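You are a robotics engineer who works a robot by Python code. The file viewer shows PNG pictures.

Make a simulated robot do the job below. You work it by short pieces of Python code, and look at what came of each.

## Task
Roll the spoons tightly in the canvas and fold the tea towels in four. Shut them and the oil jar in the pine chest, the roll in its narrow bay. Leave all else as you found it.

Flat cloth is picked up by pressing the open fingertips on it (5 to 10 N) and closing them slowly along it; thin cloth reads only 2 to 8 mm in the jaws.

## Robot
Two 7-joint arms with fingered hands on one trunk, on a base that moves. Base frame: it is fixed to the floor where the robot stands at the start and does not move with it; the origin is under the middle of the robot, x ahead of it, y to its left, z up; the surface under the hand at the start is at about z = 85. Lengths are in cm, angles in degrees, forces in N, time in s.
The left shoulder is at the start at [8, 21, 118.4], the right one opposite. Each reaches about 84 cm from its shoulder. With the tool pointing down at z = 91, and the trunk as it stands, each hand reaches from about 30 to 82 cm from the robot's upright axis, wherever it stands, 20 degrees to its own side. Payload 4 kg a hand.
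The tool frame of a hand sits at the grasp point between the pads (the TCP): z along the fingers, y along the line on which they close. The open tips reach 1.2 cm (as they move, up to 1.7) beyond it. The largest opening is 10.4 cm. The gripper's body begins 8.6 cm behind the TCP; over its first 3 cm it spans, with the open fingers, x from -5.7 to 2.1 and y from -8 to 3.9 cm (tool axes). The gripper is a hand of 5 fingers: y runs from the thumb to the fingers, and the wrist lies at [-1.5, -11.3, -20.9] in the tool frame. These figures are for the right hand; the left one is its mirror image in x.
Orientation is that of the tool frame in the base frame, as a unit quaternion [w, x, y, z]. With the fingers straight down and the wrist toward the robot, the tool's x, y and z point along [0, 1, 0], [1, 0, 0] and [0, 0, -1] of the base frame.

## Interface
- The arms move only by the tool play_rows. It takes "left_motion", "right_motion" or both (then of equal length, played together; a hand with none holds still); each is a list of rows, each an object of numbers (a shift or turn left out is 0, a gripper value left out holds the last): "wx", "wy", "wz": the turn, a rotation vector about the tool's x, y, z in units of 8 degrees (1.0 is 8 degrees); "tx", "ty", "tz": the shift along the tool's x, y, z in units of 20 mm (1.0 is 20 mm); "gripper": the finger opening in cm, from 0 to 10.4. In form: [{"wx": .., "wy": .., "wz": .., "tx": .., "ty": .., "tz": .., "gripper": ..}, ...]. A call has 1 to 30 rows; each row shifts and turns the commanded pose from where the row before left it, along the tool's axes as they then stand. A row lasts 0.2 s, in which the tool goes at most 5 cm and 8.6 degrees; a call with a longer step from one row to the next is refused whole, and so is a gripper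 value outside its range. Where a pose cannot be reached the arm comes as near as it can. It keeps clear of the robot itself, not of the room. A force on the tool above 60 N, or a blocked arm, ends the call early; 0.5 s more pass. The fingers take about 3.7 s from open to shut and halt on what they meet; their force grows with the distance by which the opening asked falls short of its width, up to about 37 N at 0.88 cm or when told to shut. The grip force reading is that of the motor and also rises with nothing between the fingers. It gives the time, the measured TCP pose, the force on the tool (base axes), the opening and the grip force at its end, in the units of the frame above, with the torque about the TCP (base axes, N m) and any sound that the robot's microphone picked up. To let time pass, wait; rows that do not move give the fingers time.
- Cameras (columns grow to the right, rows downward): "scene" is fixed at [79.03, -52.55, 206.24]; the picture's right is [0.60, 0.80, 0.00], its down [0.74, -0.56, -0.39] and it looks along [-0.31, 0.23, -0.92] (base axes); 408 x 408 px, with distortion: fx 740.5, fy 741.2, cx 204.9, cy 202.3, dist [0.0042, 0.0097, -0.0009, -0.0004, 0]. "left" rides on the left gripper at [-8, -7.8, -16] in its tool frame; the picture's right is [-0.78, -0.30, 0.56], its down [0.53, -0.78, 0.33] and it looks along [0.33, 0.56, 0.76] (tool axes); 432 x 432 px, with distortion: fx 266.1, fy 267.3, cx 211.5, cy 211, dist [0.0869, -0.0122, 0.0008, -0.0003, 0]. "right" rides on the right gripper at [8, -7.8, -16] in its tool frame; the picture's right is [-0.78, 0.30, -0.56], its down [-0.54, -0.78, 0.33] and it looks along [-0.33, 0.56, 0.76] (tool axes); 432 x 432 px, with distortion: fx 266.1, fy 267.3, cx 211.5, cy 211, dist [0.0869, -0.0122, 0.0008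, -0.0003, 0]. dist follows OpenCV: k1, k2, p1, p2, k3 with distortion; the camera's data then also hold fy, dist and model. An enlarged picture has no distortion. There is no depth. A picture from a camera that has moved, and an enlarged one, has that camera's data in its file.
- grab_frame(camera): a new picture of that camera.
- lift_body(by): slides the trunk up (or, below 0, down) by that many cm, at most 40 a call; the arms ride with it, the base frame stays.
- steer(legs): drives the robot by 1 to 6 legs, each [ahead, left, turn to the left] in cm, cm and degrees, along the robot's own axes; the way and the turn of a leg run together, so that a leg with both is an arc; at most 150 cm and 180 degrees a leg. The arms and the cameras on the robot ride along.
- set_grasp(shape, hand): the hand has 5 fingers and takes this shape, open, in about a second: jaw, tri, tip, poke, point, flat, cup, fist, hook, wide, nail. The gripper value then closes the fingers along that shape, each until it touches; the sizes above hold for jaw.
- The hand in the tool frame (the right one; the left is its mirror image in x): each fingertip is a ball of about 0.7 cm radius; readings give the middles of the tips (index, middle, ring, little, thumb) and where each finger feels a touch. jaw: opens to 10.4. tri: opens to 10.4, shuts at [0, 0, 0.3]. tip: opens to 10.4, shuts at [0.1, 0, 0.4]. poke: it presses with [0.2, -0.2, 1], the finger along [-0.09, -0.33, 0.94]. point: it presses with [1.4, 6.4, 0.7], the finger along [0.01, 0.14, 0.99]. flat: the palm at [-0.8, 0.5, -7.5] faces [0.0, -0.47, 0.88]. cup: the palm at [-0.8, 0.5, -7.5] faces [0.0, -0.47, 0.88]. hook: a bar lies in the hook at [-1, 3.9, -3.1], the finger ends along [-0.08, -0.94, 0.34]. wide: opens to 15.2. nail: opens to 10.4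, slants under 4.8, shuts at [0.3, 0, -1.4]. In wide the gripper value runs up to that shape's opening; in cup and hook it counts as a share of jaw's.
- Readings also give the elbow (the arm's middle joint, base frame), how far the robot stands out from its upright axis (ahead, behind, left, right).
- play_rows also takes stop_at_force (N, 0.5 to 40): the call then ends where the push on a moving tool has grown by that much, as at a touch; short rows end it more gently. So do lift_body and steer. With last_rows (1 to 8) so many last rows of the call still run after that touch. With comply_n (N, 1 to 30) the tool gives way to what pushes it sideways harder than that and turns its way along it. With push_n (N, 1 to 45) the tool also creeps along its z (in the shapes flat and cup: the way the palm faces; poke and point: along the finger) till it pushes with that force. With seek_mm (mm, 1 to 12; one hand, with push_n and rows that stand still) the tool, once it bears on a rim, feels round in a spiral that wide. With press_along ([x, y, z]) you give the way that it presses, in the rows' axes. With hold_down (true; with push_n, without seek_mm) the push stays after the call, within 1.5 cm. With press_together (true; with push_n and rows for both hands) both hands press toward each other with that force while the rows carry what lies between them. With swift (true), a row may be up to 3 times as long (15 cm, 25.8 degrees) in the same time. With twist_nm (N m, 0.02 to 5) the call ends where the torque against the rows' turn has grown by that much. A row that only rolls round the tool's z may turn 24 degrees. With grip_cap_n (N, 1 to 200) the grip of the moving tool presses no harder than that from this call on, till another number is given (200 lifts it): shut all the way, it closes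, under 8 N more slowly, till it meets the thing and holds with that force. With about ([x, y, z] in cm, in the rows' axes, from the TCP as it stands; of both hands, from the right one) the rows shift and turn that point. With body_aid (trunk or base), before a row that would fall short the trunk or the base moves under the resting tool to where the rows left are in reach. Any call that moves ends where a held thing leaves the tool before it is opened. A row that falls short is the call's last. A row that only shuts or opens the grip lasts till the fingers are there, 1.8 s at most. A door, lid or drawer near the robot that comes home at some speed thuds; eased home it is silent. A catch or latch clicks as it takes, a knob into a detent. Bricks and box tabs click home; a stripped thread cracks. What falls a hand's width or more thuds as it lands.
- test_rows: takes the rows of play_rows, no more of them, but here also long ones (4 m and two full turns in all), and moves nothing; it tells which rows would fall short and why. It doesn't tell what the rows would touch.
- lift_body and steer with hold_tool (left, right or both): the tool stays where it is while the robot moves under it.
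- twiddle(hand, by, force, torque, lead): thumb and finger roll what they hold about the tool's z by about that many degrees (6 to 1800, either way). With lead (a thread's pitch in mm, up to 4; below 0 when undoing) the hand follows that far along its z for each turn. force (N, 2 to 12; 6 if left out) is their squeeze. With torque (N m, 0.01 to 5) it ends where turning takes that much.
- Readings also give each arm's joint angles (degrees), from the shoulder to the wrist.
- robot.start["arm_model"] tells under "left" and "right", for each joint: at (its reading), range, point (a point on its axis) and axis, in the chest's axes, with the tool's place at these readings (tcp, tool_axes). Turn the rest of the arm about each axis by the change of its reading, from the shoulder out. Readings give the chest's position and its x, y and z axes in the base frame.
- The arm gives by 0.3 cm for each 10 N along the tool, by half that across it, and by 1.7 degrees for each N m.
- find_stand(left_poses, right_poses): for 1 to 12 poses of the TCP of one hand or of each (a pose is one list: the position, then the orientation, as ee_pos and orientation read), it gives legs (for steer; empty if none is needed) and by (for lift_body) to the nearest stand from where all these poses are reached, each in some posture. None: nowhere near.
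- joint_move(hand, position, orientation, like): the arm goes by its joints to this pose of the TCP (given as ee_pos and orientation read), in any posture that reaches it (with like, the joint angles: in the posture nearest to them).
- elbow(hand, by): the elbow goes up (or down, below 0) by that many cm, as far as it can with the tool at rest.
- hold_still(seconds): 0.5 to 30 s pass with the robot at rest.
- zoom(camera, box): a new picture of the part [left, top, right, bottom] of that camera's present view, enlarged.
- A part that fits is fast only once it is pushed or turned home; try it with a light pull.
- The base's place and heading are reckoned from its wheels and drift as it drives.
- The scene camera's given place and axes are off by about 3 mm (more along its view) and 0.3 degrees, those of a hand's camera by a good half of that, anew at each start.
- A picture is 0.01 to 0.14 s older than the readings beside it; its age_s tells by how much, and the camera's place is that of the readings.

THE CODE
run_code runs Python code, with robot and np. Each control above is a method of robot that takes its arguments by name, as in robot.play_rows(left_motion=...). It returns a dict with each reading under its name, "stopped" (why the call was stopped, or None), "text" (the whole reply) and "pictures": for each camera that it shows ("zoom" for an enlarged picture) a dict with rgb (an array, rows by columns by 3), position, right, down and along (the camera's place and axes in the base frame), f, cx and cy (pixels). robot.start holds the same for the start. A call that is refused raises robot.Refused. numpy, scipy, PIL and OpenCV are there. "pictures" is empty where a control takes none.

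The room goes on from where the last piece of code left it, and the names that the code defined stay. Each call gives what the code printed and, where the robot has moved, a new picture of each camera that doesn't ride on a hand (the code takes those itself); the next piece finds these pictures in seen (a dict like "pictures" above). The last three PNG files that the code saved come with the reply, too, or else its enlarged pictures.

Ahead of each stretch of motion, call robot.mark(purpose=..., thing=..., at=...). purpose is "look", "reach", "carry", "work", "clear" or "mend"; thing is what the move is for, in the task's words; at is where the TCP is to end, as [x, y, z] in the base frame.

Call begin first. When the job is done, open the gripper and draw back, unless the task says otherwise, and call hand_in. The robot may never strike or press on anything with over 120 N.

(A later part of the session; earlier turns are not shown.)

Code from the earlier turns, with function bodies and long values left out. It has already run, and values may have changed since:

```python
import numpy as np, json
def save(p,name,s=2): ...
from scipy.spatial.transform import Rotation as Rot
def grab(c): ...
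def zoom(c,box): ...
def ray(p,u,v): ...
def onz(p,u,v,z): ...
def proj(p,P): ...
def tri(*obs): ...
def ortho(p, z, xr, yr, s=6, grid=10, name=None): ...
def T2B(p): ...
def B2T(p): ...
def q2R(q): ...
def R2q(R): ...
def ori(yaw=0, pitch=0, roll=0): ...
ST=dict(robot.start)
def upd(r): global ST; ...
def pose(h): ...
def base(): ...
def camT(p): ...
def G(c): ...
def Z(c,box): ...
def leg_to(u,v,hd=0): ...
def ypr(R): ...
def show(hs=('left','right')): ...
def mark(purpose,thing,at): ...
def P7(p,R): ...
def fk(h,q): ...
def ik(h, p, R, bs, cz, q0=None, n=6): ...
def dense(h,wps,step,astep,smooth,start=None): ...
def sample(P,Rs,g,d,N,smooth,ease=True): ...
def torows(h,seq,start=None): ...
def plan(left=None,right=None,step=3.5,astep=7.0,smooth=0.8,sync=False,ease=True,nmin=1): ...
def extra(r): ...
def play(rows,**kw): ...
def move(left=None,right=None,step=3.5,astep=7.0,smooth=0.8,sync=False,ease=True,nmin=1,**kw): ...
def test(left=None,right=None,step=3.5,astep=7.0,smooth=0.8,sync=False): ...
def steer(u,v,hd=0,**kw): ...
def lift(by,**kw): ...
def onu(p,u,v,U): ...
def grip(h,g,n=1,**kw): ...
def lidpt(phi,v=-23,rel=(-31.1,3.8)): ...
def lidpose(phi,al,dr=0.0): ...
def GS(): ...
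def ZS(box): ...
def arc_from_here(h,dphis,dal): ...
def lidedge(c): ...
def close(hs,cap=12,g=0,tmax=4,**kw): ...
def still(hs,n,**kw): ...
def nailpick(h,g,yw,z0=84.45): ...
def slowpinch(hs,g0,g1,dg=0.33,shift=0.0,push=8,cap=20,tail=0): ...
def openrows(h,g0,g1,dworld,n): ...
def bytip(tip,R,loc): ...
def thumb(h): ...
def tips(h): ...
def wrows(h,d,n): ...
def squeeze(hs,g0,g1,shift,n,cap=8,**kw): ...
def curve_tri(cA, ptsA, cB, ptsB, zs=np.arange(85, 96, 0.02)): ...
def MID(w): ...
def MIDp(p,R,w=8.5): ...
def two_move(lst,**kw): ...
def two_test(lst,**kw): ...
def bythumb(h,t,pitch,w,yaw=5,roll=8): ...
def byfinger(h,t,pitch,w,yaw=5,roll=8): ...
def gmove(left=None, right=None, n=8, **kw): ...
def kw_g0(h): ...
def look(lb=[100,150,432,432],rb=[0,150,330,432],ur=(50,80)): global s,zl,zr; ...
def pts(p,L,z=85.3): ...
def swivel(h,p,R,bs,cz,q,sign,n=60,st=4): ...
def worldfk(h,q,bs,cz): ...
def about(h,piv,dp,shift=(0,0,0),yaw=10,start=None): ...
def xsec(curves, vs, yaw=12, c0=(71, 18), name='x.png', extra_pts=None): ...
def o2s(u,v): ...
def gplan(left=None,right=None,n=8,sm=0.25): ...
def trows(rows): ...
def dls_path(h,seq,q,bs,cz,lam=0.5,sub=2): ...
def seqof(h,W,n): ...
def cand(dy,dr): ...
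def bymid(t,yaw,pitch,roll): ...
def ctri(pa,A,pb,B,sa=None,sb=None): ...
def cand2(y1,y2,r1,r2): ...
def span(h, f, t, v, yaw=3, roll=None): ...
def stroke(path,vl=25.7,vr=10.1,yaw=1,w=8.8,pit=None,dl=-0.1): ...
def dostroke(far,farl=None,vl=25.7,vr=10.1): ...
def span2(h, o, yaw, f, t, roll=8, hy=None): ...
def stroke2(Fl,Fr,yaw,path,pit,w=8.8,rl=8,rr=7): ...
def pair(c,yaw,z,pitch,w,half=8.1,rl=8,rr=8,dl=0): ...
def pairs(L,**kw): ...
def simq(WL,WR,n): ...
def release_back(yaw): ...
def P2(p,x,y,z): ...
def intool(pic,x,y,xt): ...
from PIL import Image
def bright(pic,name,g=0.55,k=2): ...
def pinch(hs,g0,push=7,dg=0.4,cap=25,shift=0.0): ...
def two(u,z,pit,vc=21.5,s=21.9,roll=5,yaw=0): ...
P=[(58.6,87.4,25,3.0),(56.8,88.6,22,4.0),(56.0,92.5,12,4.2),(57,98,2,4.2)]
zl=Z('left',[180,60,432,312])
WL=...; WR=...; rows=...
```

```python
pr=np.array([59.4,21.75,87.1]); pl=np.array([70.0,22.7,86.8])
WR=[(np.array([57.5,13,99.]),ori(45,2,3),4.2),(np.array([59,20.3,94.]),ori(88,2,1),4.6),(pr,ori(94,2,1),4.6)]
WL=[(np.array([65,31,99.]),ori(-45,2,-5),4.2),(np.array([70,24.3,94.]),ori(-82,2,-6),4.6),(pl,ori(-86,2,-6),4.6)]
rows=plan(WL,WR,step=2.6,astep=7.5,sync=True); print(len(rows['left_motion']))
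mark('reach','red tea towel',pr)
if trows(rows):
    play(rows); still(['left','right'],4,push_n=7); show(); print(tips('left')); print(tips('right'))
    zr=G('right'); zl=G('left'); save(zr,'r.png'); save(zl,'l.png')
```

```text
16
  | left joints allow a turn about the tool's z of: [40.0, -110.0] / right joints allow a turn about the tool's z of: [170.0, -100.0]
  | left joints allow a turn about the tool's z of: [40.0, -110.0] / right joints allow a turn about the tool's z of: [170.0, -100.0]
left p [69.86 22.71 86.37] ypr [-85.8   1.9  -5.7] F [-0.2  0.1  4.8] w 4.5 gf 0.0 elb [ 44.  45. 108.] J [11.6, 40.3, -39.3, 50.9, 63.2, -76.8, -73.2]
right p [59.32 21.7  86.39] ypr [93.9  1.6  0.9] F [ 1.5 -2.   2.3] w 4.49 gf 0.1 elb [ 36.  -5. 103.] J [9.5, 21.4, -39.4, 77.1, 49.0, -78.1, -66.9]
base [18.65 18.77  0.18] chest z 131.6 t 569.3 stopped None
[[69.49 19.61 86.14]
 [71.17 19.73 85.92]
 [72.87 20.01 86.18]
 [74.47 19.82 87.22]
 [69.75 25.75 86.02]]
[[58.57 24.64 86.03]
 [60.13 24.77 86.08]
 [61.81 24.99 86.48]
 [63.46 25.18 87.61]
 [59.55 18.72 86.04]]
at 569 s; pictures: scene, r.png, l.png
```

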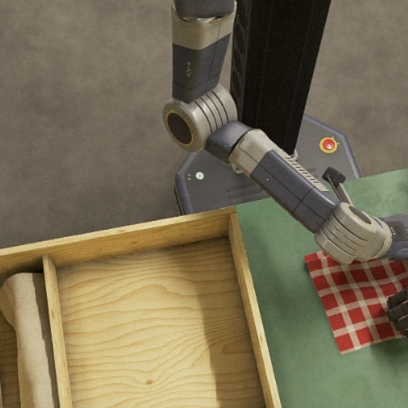

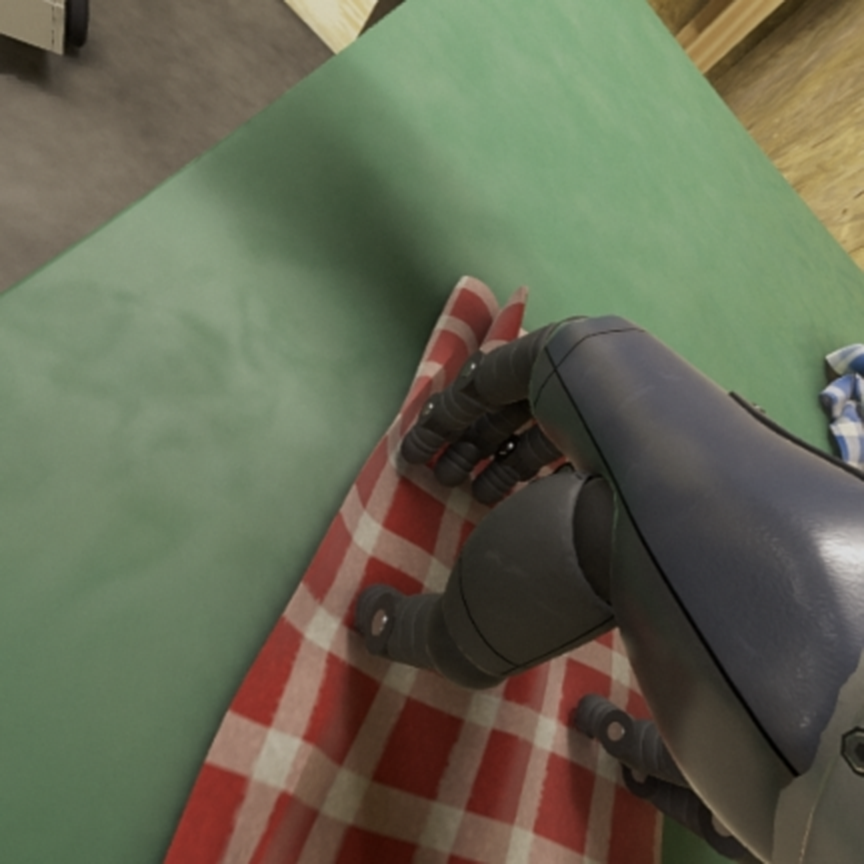

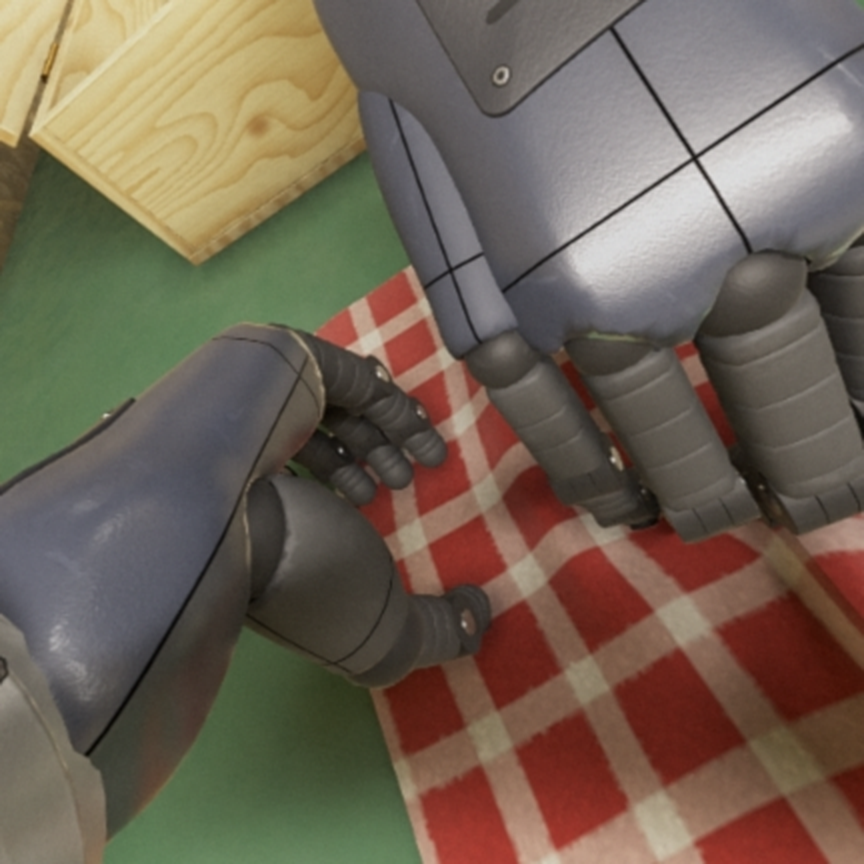

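```python
def pinch(hs,g0=11,push=7,dg=0.4,cap=25,shift=0.0,pre=3):
    hs=[hs] if isinstance(hs,str) else hs
    for att in range(4):
        g={h:min(g0,max(ST[h+'_width'],0.0)) for h in hs}
        n=int(np.ceil(max(max(g.values())-1.2,0)/dg))
        rows={h+'_motion':[dict(tz=0)]*(pre if att==0 else 0)+[dict(gripper=round(float(x),2),ty=0.002*(-1)**i+shift*(g[h]-1.2)/max(n,1)/4) for i,x in enumerate(np.linspace(g[h],min(1.2,g[h]),n+1)[1:])]+[dict(gripper=0)] for h in hs}
        r=upd(robot.play_rows(**rows,push_n=push,grip_cap_n=cap)); extra(r)
        if not r['stopped'] or max(ST[h+'_width'] for h in hs)<0.9: break
    return r
mark('work','red tea towel',pose('right')[0])
pinch(['left','right']); show(); print(tips('left')); print(tips('right'))
zr=G('right'); zl=G('left'); save(zr,'r.png'); save(zl,'l.png')
```

```text
| left joints allow a turn about the tool's z of: [40.0, -110.0] / right joints allow a turn about the tool's z of: [170.0, -100.0] / stopped in row 5 (left hand): the held thing left the tool; the commanded pose is now the measured one
  | left joints allow a turn about the tool's z of: [40.0, -110.0] / right joints allow a turn about the tool's z of: [170.0, -100.0]
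left p [69.87 22.54 86.16] ypr [-85.9   2.2  -5.5] F [-1.4 -1.8  8.5] w 0.92 gf 25.1 elb [ 44.  45. 108.] J [11.3, 40.3, -39.0, 50.1, 63.6, -76.4, -74.0]
right p [59.37 21.81 86.18] ypr [93.9  2.   0.8] F [ 1.4 -1.2  7.4] w 0.68 gf 24.7 elb [ 36.  -5. 103.] J [9.2, 21.5, -39.3, 76.4, 49.2, -77.5, -67.3]
base [18.65 18.77  0.18] chest z 131.59 t 575.3 stopped None
[[69.33 21.44 85.97]
 [71.02 21.46 85.91]
 [72.61 22.04 85.91]
 [74.27 22.03 86.94]
 [69.72 22.8  86.35]]
[[58.6  22.71 85.9 ]
 [60.4  22.88 85.91]
 [61.93 22.61 85.99]
 [63.61 22.86 87.38]
 [59.15 21.45 86.05]]
at 575 s; pictures: scene, r.png, l.png
```

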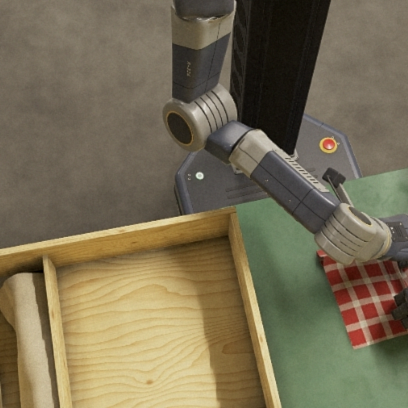

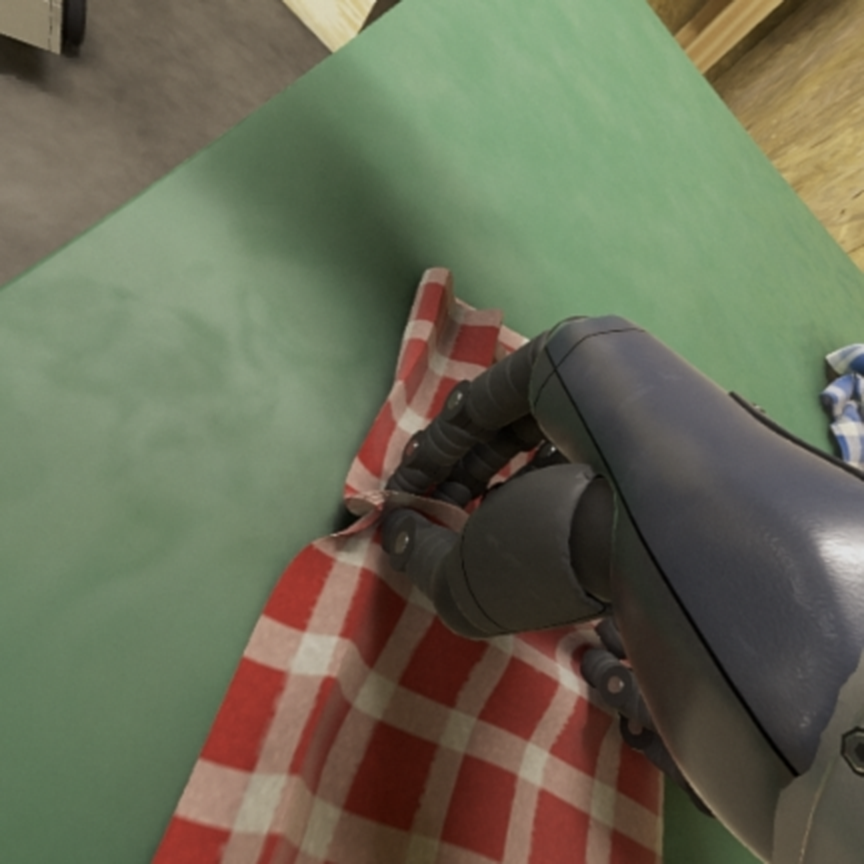

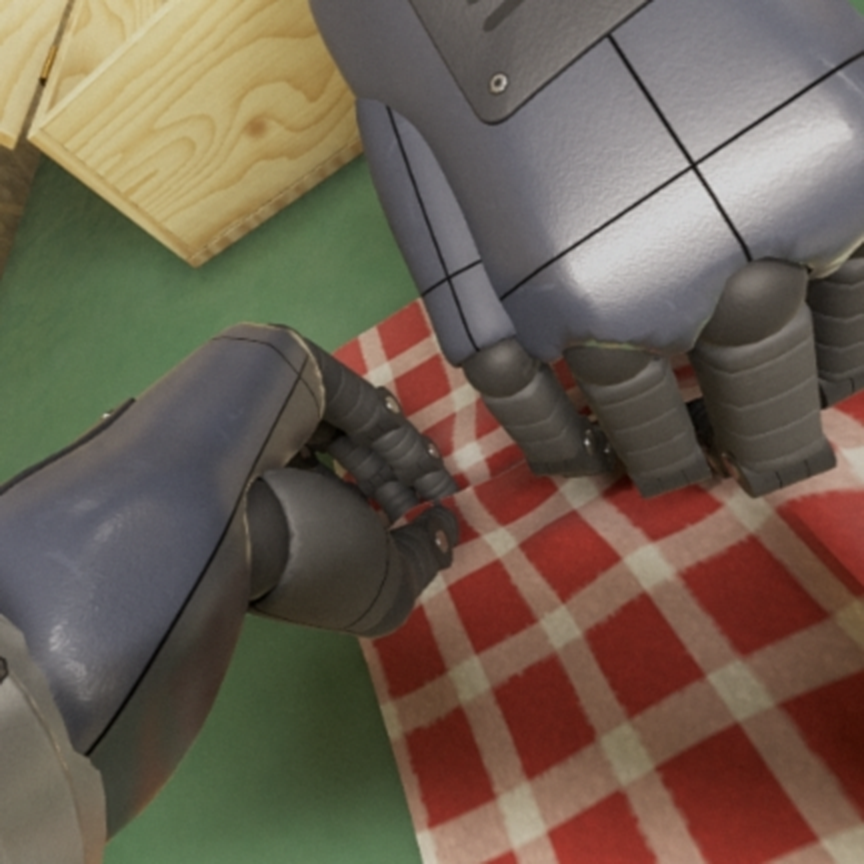

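```python
pl,Rl=pose('left'); pr,Rr=pose('right')
mark('work','red tea towel',pr+[0,0,8])
move([(pl+[0.2,0,8],Rl)],[(pr+[0,0,8],Rr)],step=2,sync=True); show()
zr=G('right'); zl=G('left'); save(zr,'r.png'); save(zl,'l.png')
zs=ZS([290,240,408,358]); save(zs,'zs.png')
```

```text
| left joints allow a turn about the tool's z of: [60.0, -110.0] / right joints allow a turn about the tool's z of: [140.0, -100.0]
left p [70.12 22.6  93.83] ypr [-85.8   1.9  -5.8] F [-2.3  1.4  2.2] w 0.14 gf 25.3 elb [ 45.  45. 109.] J [13.1, 43.3, -37.9, 61.4, 62.7, -85.5, -63.8]
right p [59.31 21.8  93.93] ypr [93.9  1.7  1. ] F [0.4 0.3 0.4] w 0.22 gf 24.4 elb [ 38.  -5. 104.] J [8.8, 25.7, -37.9, 87.1, 50.2, -87.8, -57.3]
base [18.65 18.77  0.18] chest z 131.58 t 577.2 stopped None
at 578 s; pictures: scene, r.png, l.png, zs.png
```

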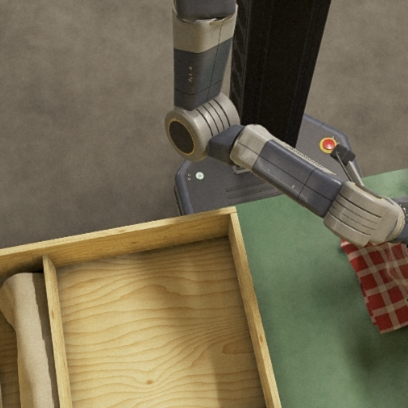

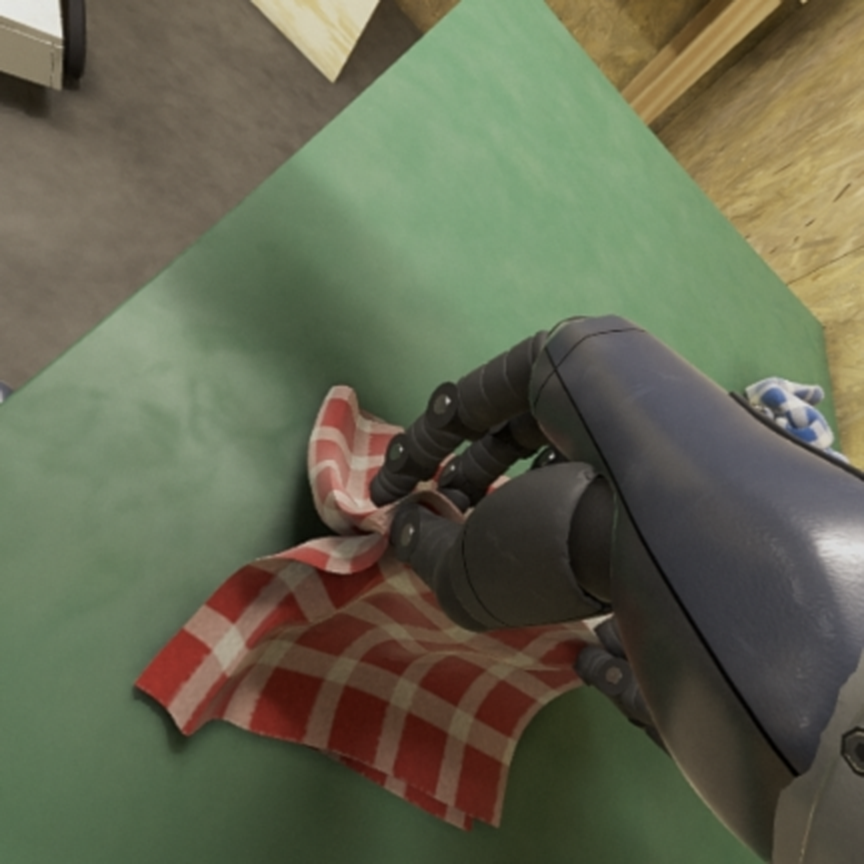

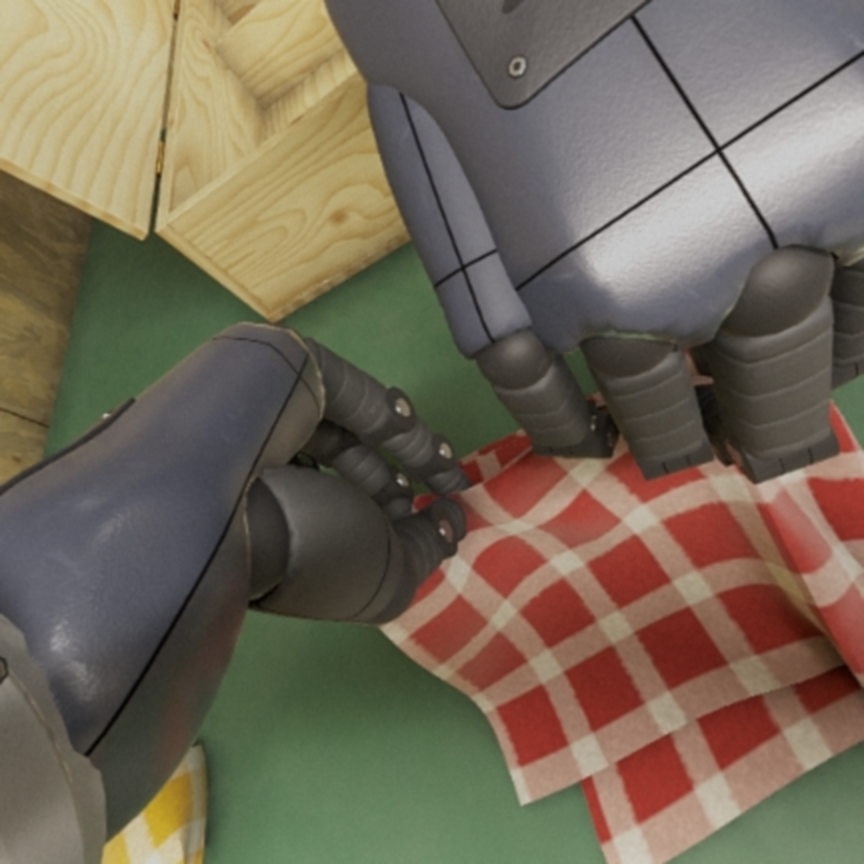

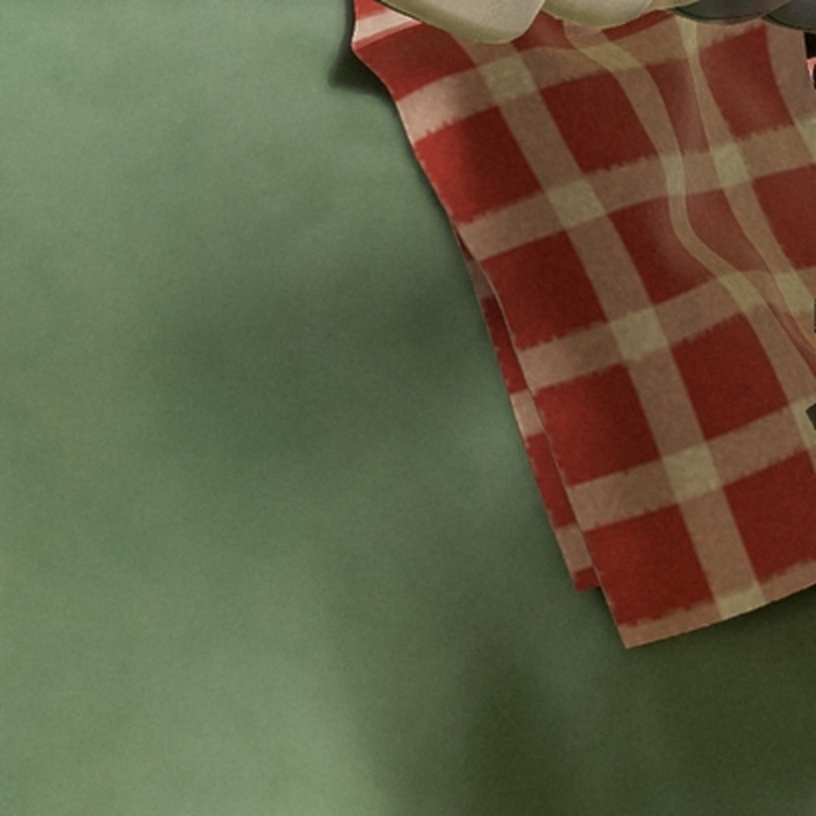

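```python
print('top far-left',onz(zl,522/2,803/2,85.6),'bottom far edge',onz(zl,583/2,782/2,85.3),onz(zl,608/2,862/2,85.3),'bottom left edge',onz(zl,652/2,862/2,85.3),onz(zl,862/2,745/2,85.3),'top left edge',onz(zl,850/2,665/2,85.6))
print('right: top far',onz(zr,498/2,826/2,85.6),'bottom far',onz(zr,470/2,829/2,85.3),'near',onz(zr,137/2,687/2,86),onz(zr,187/2,735/2,86))
print('left near',onz(zr,340/2,386/2,86))
a=Z('left',[180,230,382,432]); save(a,'zl.png',2)
a=Z('right',[140,170,300,330]); bright(a,'zr.png',0.7,2)
a=Z('right',[200,270,362,432]); bright(a,'zr2.png',0.7,2)
```

```text
top far-left [72.93 30.84 85.6 ] bottom far edge [70.4  30.71 85.3 ] [70.46 32.96 85.3 ] bottom left edge [68.98 33.18 85.3 ] [61.3  31.38 85.3 ] top left edge [60.32 29.33 85.6 ]
right: top far [73.07 16.07 85.6 ] bottom far [71.77 15.48 85.3 ] near [55.44 14.62 86.  ] [57.88 13.99 86.  ]
left near [55.84 30.62 86.  ]
at 578 s; pictures: zl.png, zr.png, zr2.png
```

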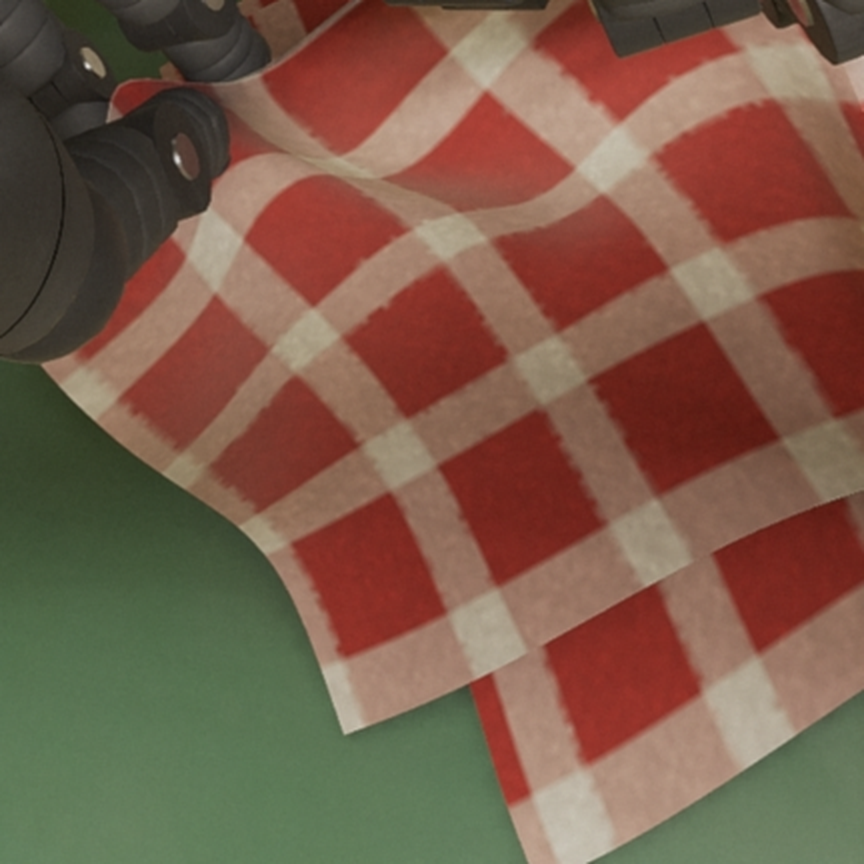

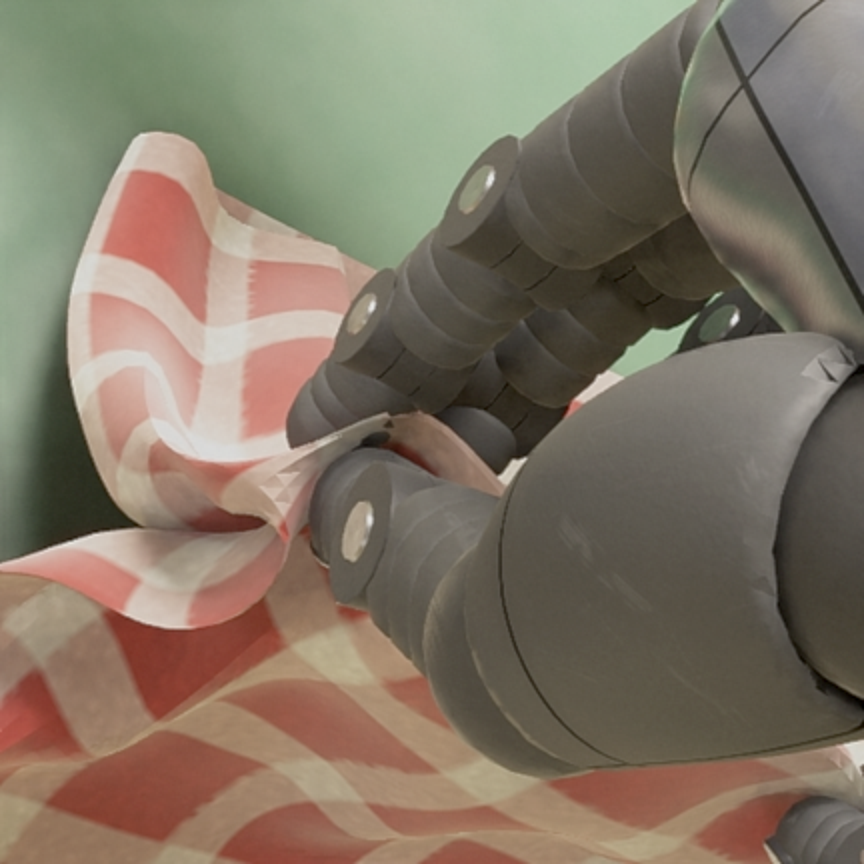

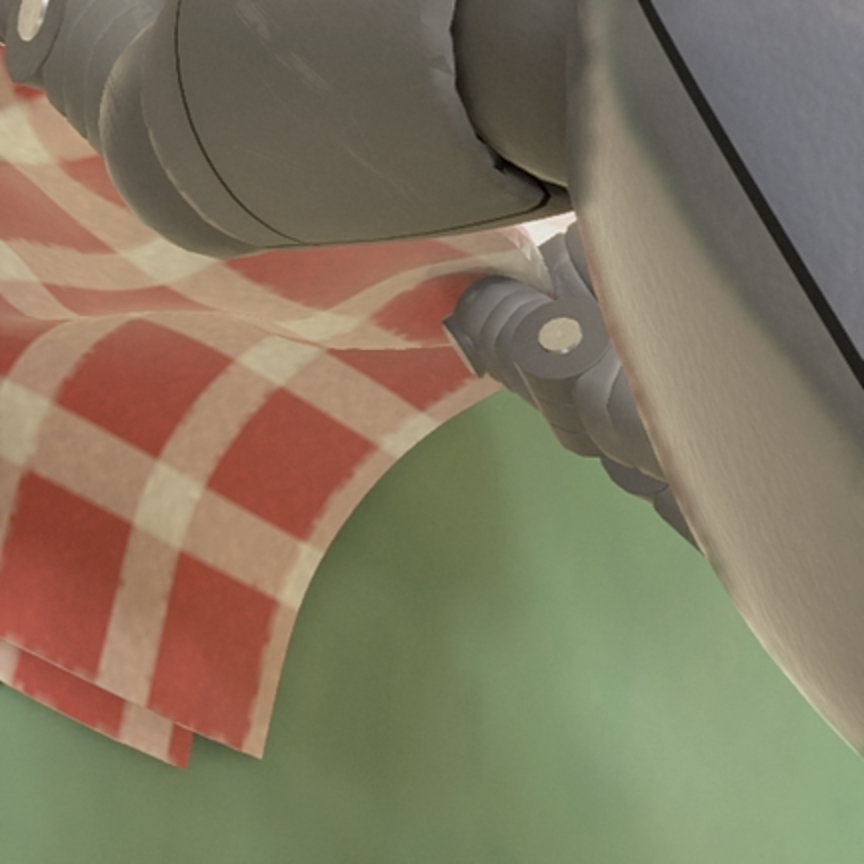

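```python
pl,Rl=pose('left'); pr,Rr=pose('right')
mark('work','red tea towel',pr+[0,0,8])
move([(pl+[0.3,-0.4,8],ori(-88,0,-6))],[(pr+[0,0.2,8],ori(92,0,1))],step=2,sync=True); show()
zr=G('right'); zl=G('left'); save(zr,'r.png'); save(zl,'l.png')
zs=ZS([290,240,408,358]); save(zs,'zs.png')
```

```text
| left joints allow a turn about the tool's z of: [60.0, -100.0] / right joints allow a turn about the tool's z of: [110.0, -90.0]
left p [ 70.38  22.21 101.87] ypr [-87.9   0.2  -5.8] F [-3.6  1.3  0.4] w 0.0 gf 24.9 elb [ 48.  45. 111.] J [11.4, 50.9, -36.0, 66.2, 64.5, -94.6, -55.9]
right p [ 59.27  21.99 102.01] ypr [92.4  0.3  1.1] F [ 1.2 -1.  -0.8] w 0.08 gf 25.2 elb [ 42.  -5. 106.] J [5.9, 34.1, -35.5, 94.3, 53.0, -97.1, -44.4]
base [18.65 18.77  0.18] chest z 131.58 t 579.4 stopped None
at 580 s; pictures: scene, r.png, l.png, zs.png
```

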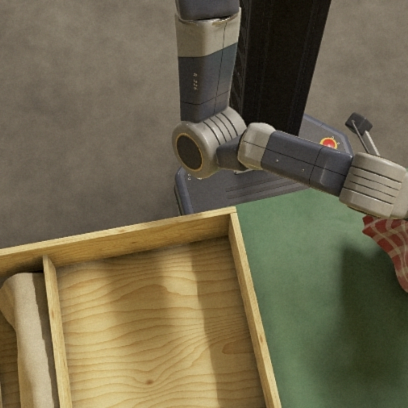

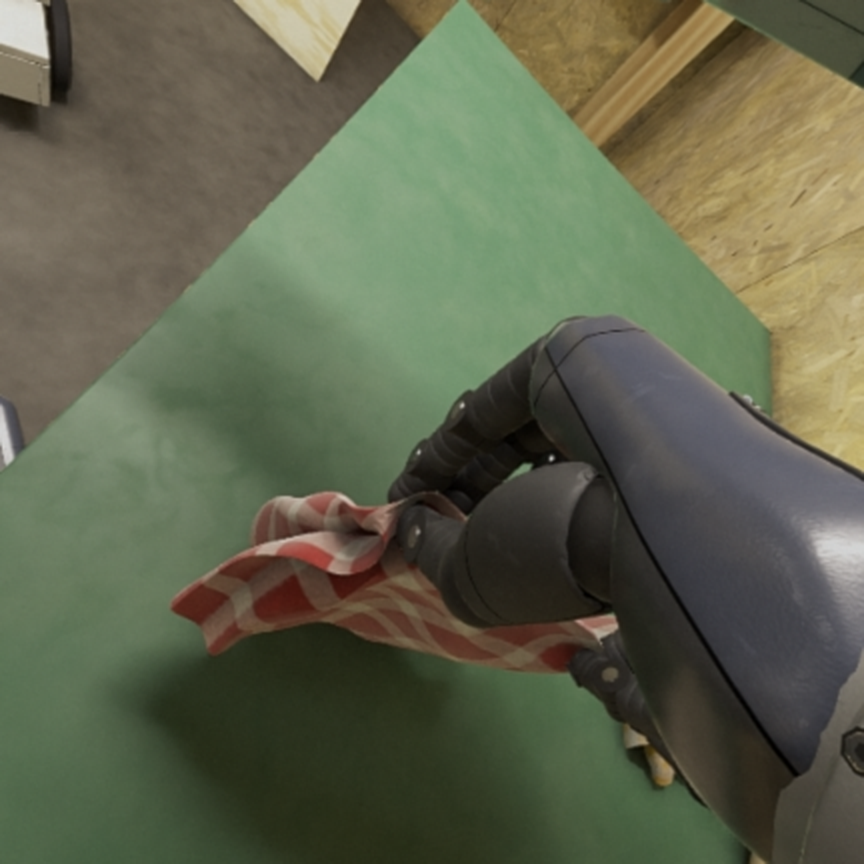

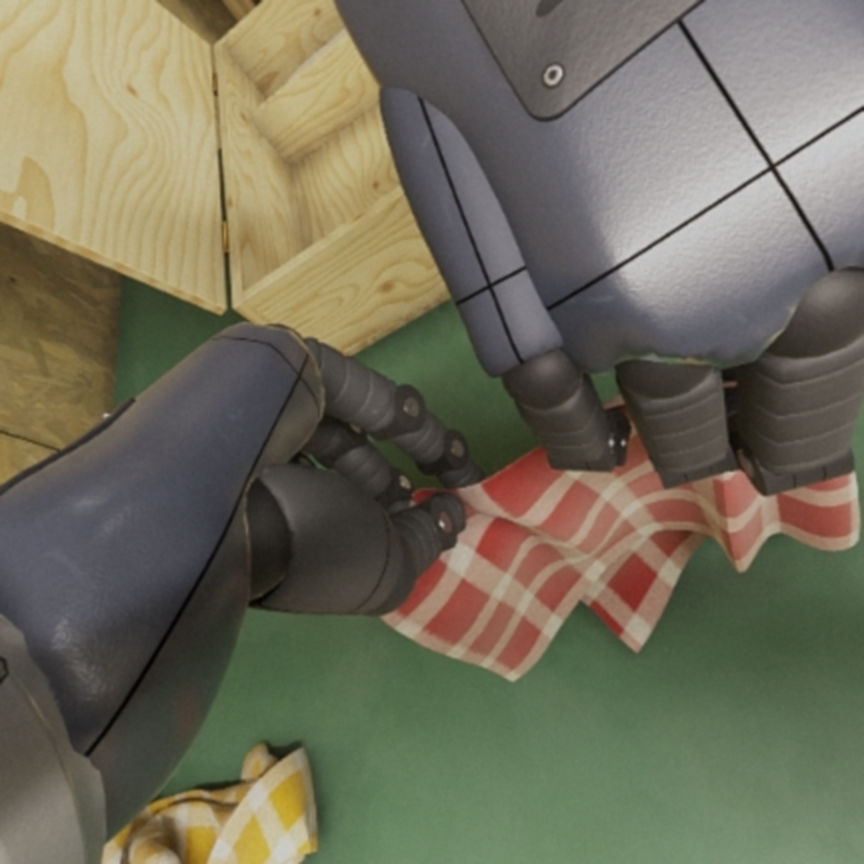

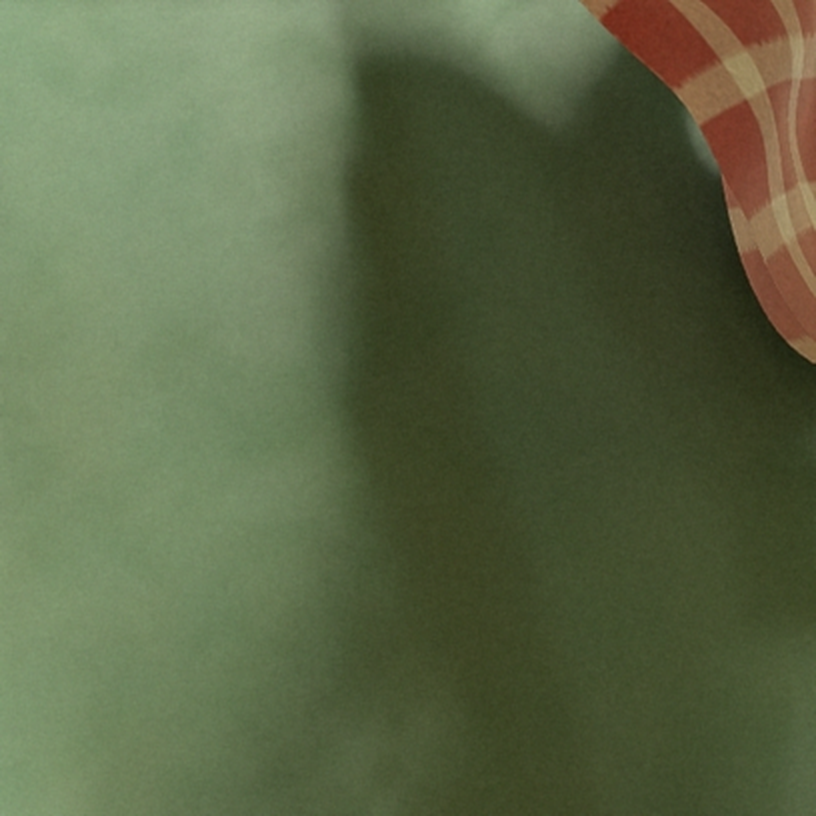

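```python
mark('mend','red tea towel',(76,20,122))
pl,Rl=pose('left'); pr,Rr=pose('right')
WL=[(pl+[0,0,1],Rl,0),(np.array([73,22,108.]),ori(-80,0,-6),0),(np.array([75,21,116.]),ori(-70,3,-6),0),(np.array([76,20,122.]),ori(-60,6,-6),0)]
WR=[(pr+[0,0,0.5],Rr,3.0),(np.array([57,16,105.]),ori(70,2,2),4.0),(np.array([56,9,106.]),ori(40,5,4),4.0),(np.array([56,5,106.]),ori(10,8,5),4.0)]
simq(WL,WR,20)
rows=gplan(WL,WR,20)
if trows(rows):
    play(rows); show()
    zr=G('right'); zl=G('left'); save(zr,'r.png'); save(zl,'l.png')
```

```text
left
[[ 11.  52. -36.  65.  65. -95. -55.]
 [  9.  59. -33.  64.  64. -95. -46.]
 [  8.  66. -30.  65.  64. -96. -33.]
 [  7.  71. -27.  68.  62. -95. -20.]]
right
[[   6.   35.  -35.   93.   54.  -98.  -45.]
 [  15.   24.  -32.  113.   45. -102.  -29.]
 [  24.   11.  -27.  129.   32. -102.  -18.]
 [  23.   -2.  -28.  138.    7.  -92.   -1.]]
  | left joints allow a turn about the tool's z of: [60.0, -150.0] / right joints allow a turn about the tool's z of: [40.0, -250.0]
left p [ 75.97  19.96 121.88] ypr [-60.3   5.7  -6.2] F [-0.6  0.5  0.7] w 0.0 gf 24.8 elb [ 54.  45. 120.] J [7.7, 71.8, -28.6, 68.3, 62.9, -94.9, -19.7]
right p [ 55.88   5.02 105.97] ypr [9.7 8.4 4.6] F [-0.3  0.5  2.7] w 3.92 gf 0.1 elb [ 23.  -2. 102.] J [21.2, -3.7, -26.9, 139.9, 5.1, -91.3, -0.7]
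base [18.65 18.77  0.18] chest z 131.53 t 585.1 stopped None
at 585 s; pictures: scene, r.png, l.png
```

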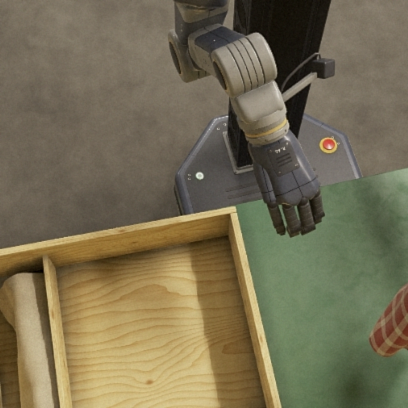

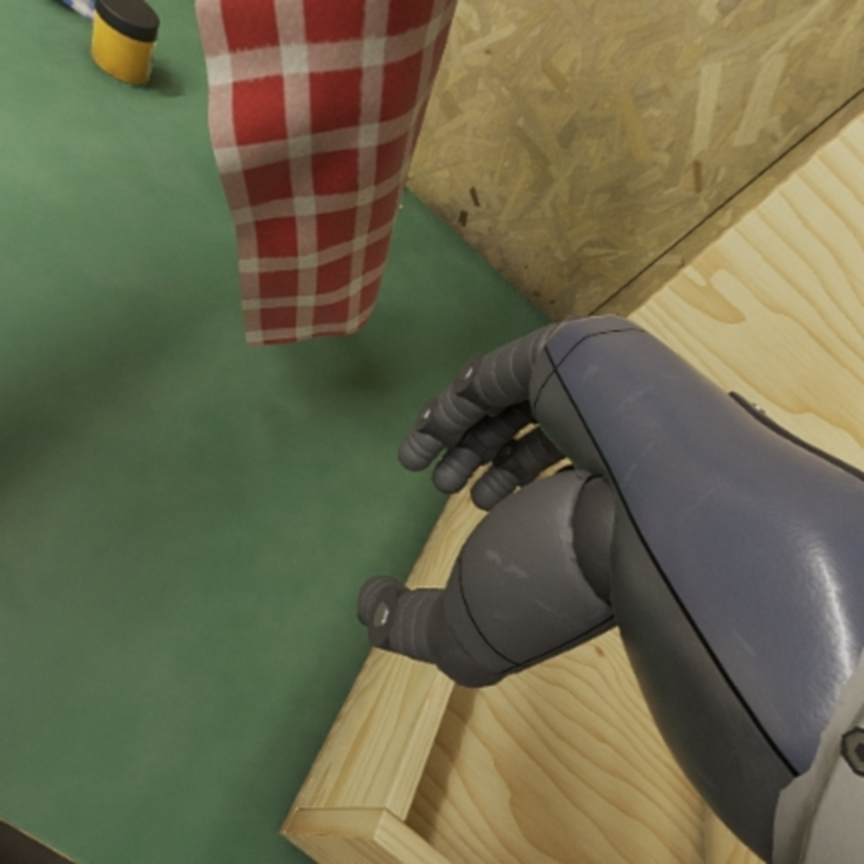

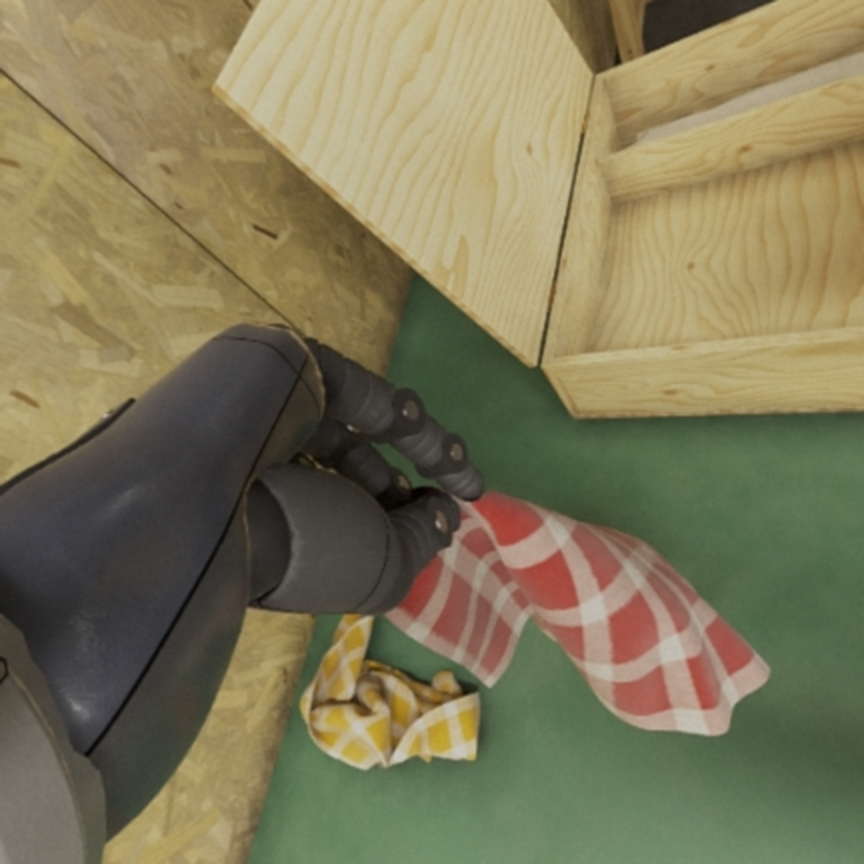

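```python
WL=[(np.array([72,38,122.5]),ori(-55,6,-6)),(np.array([68,55,121.]),ori(-50,6,-6)),(np.array([68,54,117.5]),ori(-50,5,-6)),(np.array([68,46,110.]),ori(-58,2,-6)),(np.array([68,33,98.]),ori(-68,-3,-6)),(np.array([68,23,90.]),ori(-75,-6,-6)),(np.array([68,19,87.8]),ori(-78,-8,-6))]
rows=plan(WL,None,step=3.4,astep=6); print(len(rows['left_motion']))
mark('mend','red tea towel',WL[-1][0])
if trows(rows):
    play(rows); show()
    zr=G('right'); zl=G('left'); save(zr,'r.png'); save(zl,'l.png')
```

```text
27
  | left joints allow a turn about the tool's z of: [50.0, -110.0]
left p [68.06 18.97 87.79] ypr [-77.9  -8.1  -5.8] F [-0.7  2.1  2.1] w 0.0 gf 25.2 elb [ 46.  47. 110.] J [14.4, 46.2, -63.4, 60.6, 64.3, -68.8, -44.5]
right p [ 55.85   4.99 105.92] ypr [9.7 8.4 4.6] F [-0.1 -0.3 -0.7] w 3.92 gf 0.0 elb [ 23.  -2. 102.] J [21.3, -4.0, -26.8, 139.8, 5.1, -90.9, -1.0]
base [18.65 18.77  0.18] chest z 131.61 t 591.5 stopped None
at 591 s; pictures: scene, r.png, l.png
```

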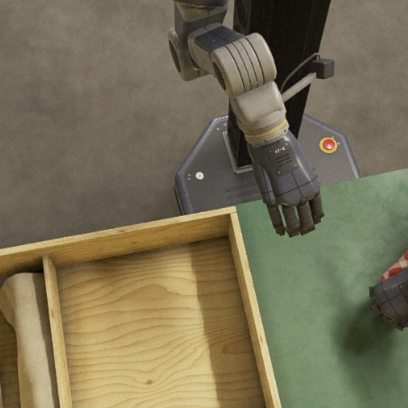

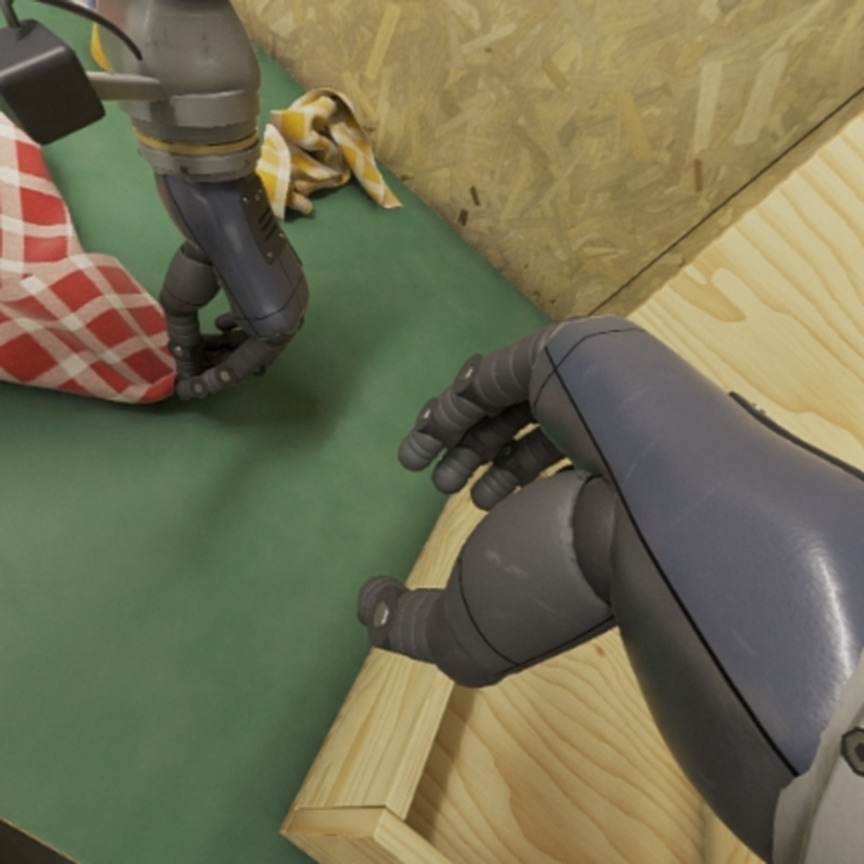

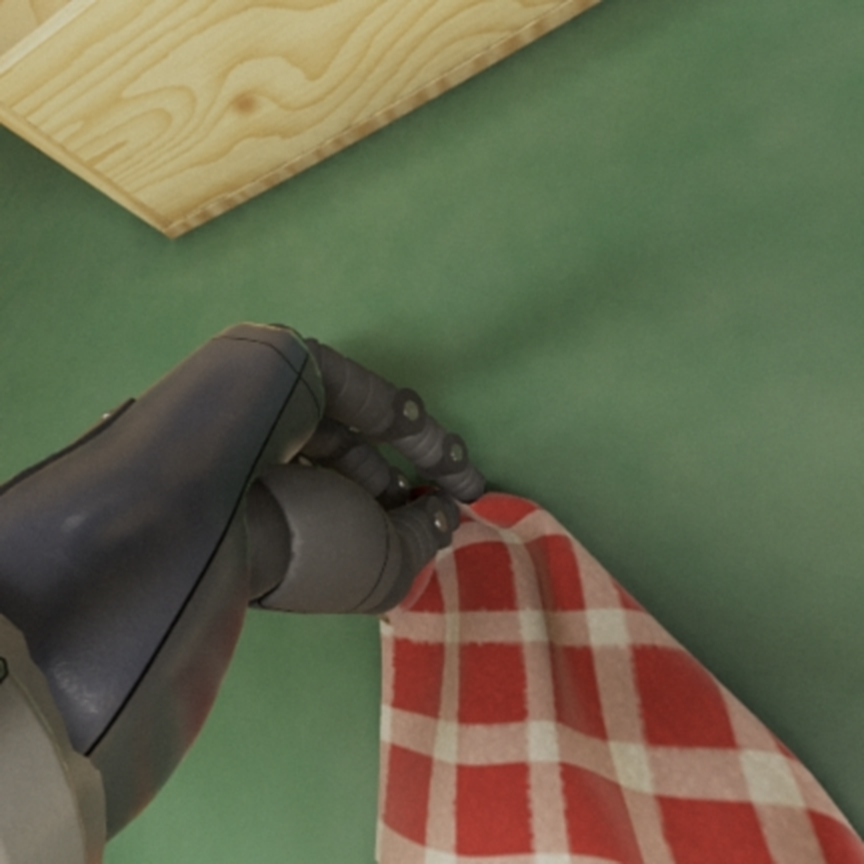

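```python
WL=[(np.array([68,18.3,89.]),ori(-78,-8,-6),3.5),(np.array([67,21,97.]),ori(-65,-4,-6),4.0),(np.array([62,38,104.]),ori(-35,0,-5),4.0),(np.array([58,54,105.]),ori(-8,0,-5),4.0)]
WR=[(np.array([55.8,5,106.]),ori(9.7,8,5),4.0),(np.array([55.8,5.5,106.]),ori(9,7,5),4.0),(np.array([56.5,14,105.5]),ori(6,3,5),4.0),(np.array([58,26,105.]),ori(4,0,5),4.0)]
rows=gplan(WL,WR,20)
mark('reach','red tea towel',WR[-1][0])
def both(z,ur,vr,sc=14,name='o.png'):
    global zl,zr
    zr=G('right'); zl=G('left')
    b=ortho(zl,z,ur,vr,sc,5); c=ortho(zr,z,ur,vr,sc,5)
    Image.fromarray(np.hstack([np.array(b),np.array(c)])).save(name)
if trows(rows):
    play(rows); show()
    both(86,(50,85),(12,62),16); save(zr,'r.png'); save(zl,'l.png')
```

```text
| left joints allow a turn about the tool's z of: [180.0, -60.0] / right joints allow a turn about the tool's z of: [20.0, -240.0]
left p [ 58.11  54.05 104.93] ypr [-8.   0.1 -5.3] F [-1.3  0.8  1.4] w 3.81 gf 0.1 elb [ 26.  53. 105.] J [84.2, 29.7, -50.8, 114.9, 49.2, -97.1, -15.2]
right p [ 58.07  26.   105.07] ypr [ 4.1 -0.3  4.9] F [ 0.2 -0.1  0. ] w 3.93 gf 0.1 elb [ 41.   0. 106.] J [-15.7, 32.4, -42.8, 108.1, -5.8, -107.0, 53.8]
base [18.65 18.77  0.18] chest z 131.58 t 596.7 stopped None
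at 597 s; pictures: scene, o.png, r.png, l.png
```

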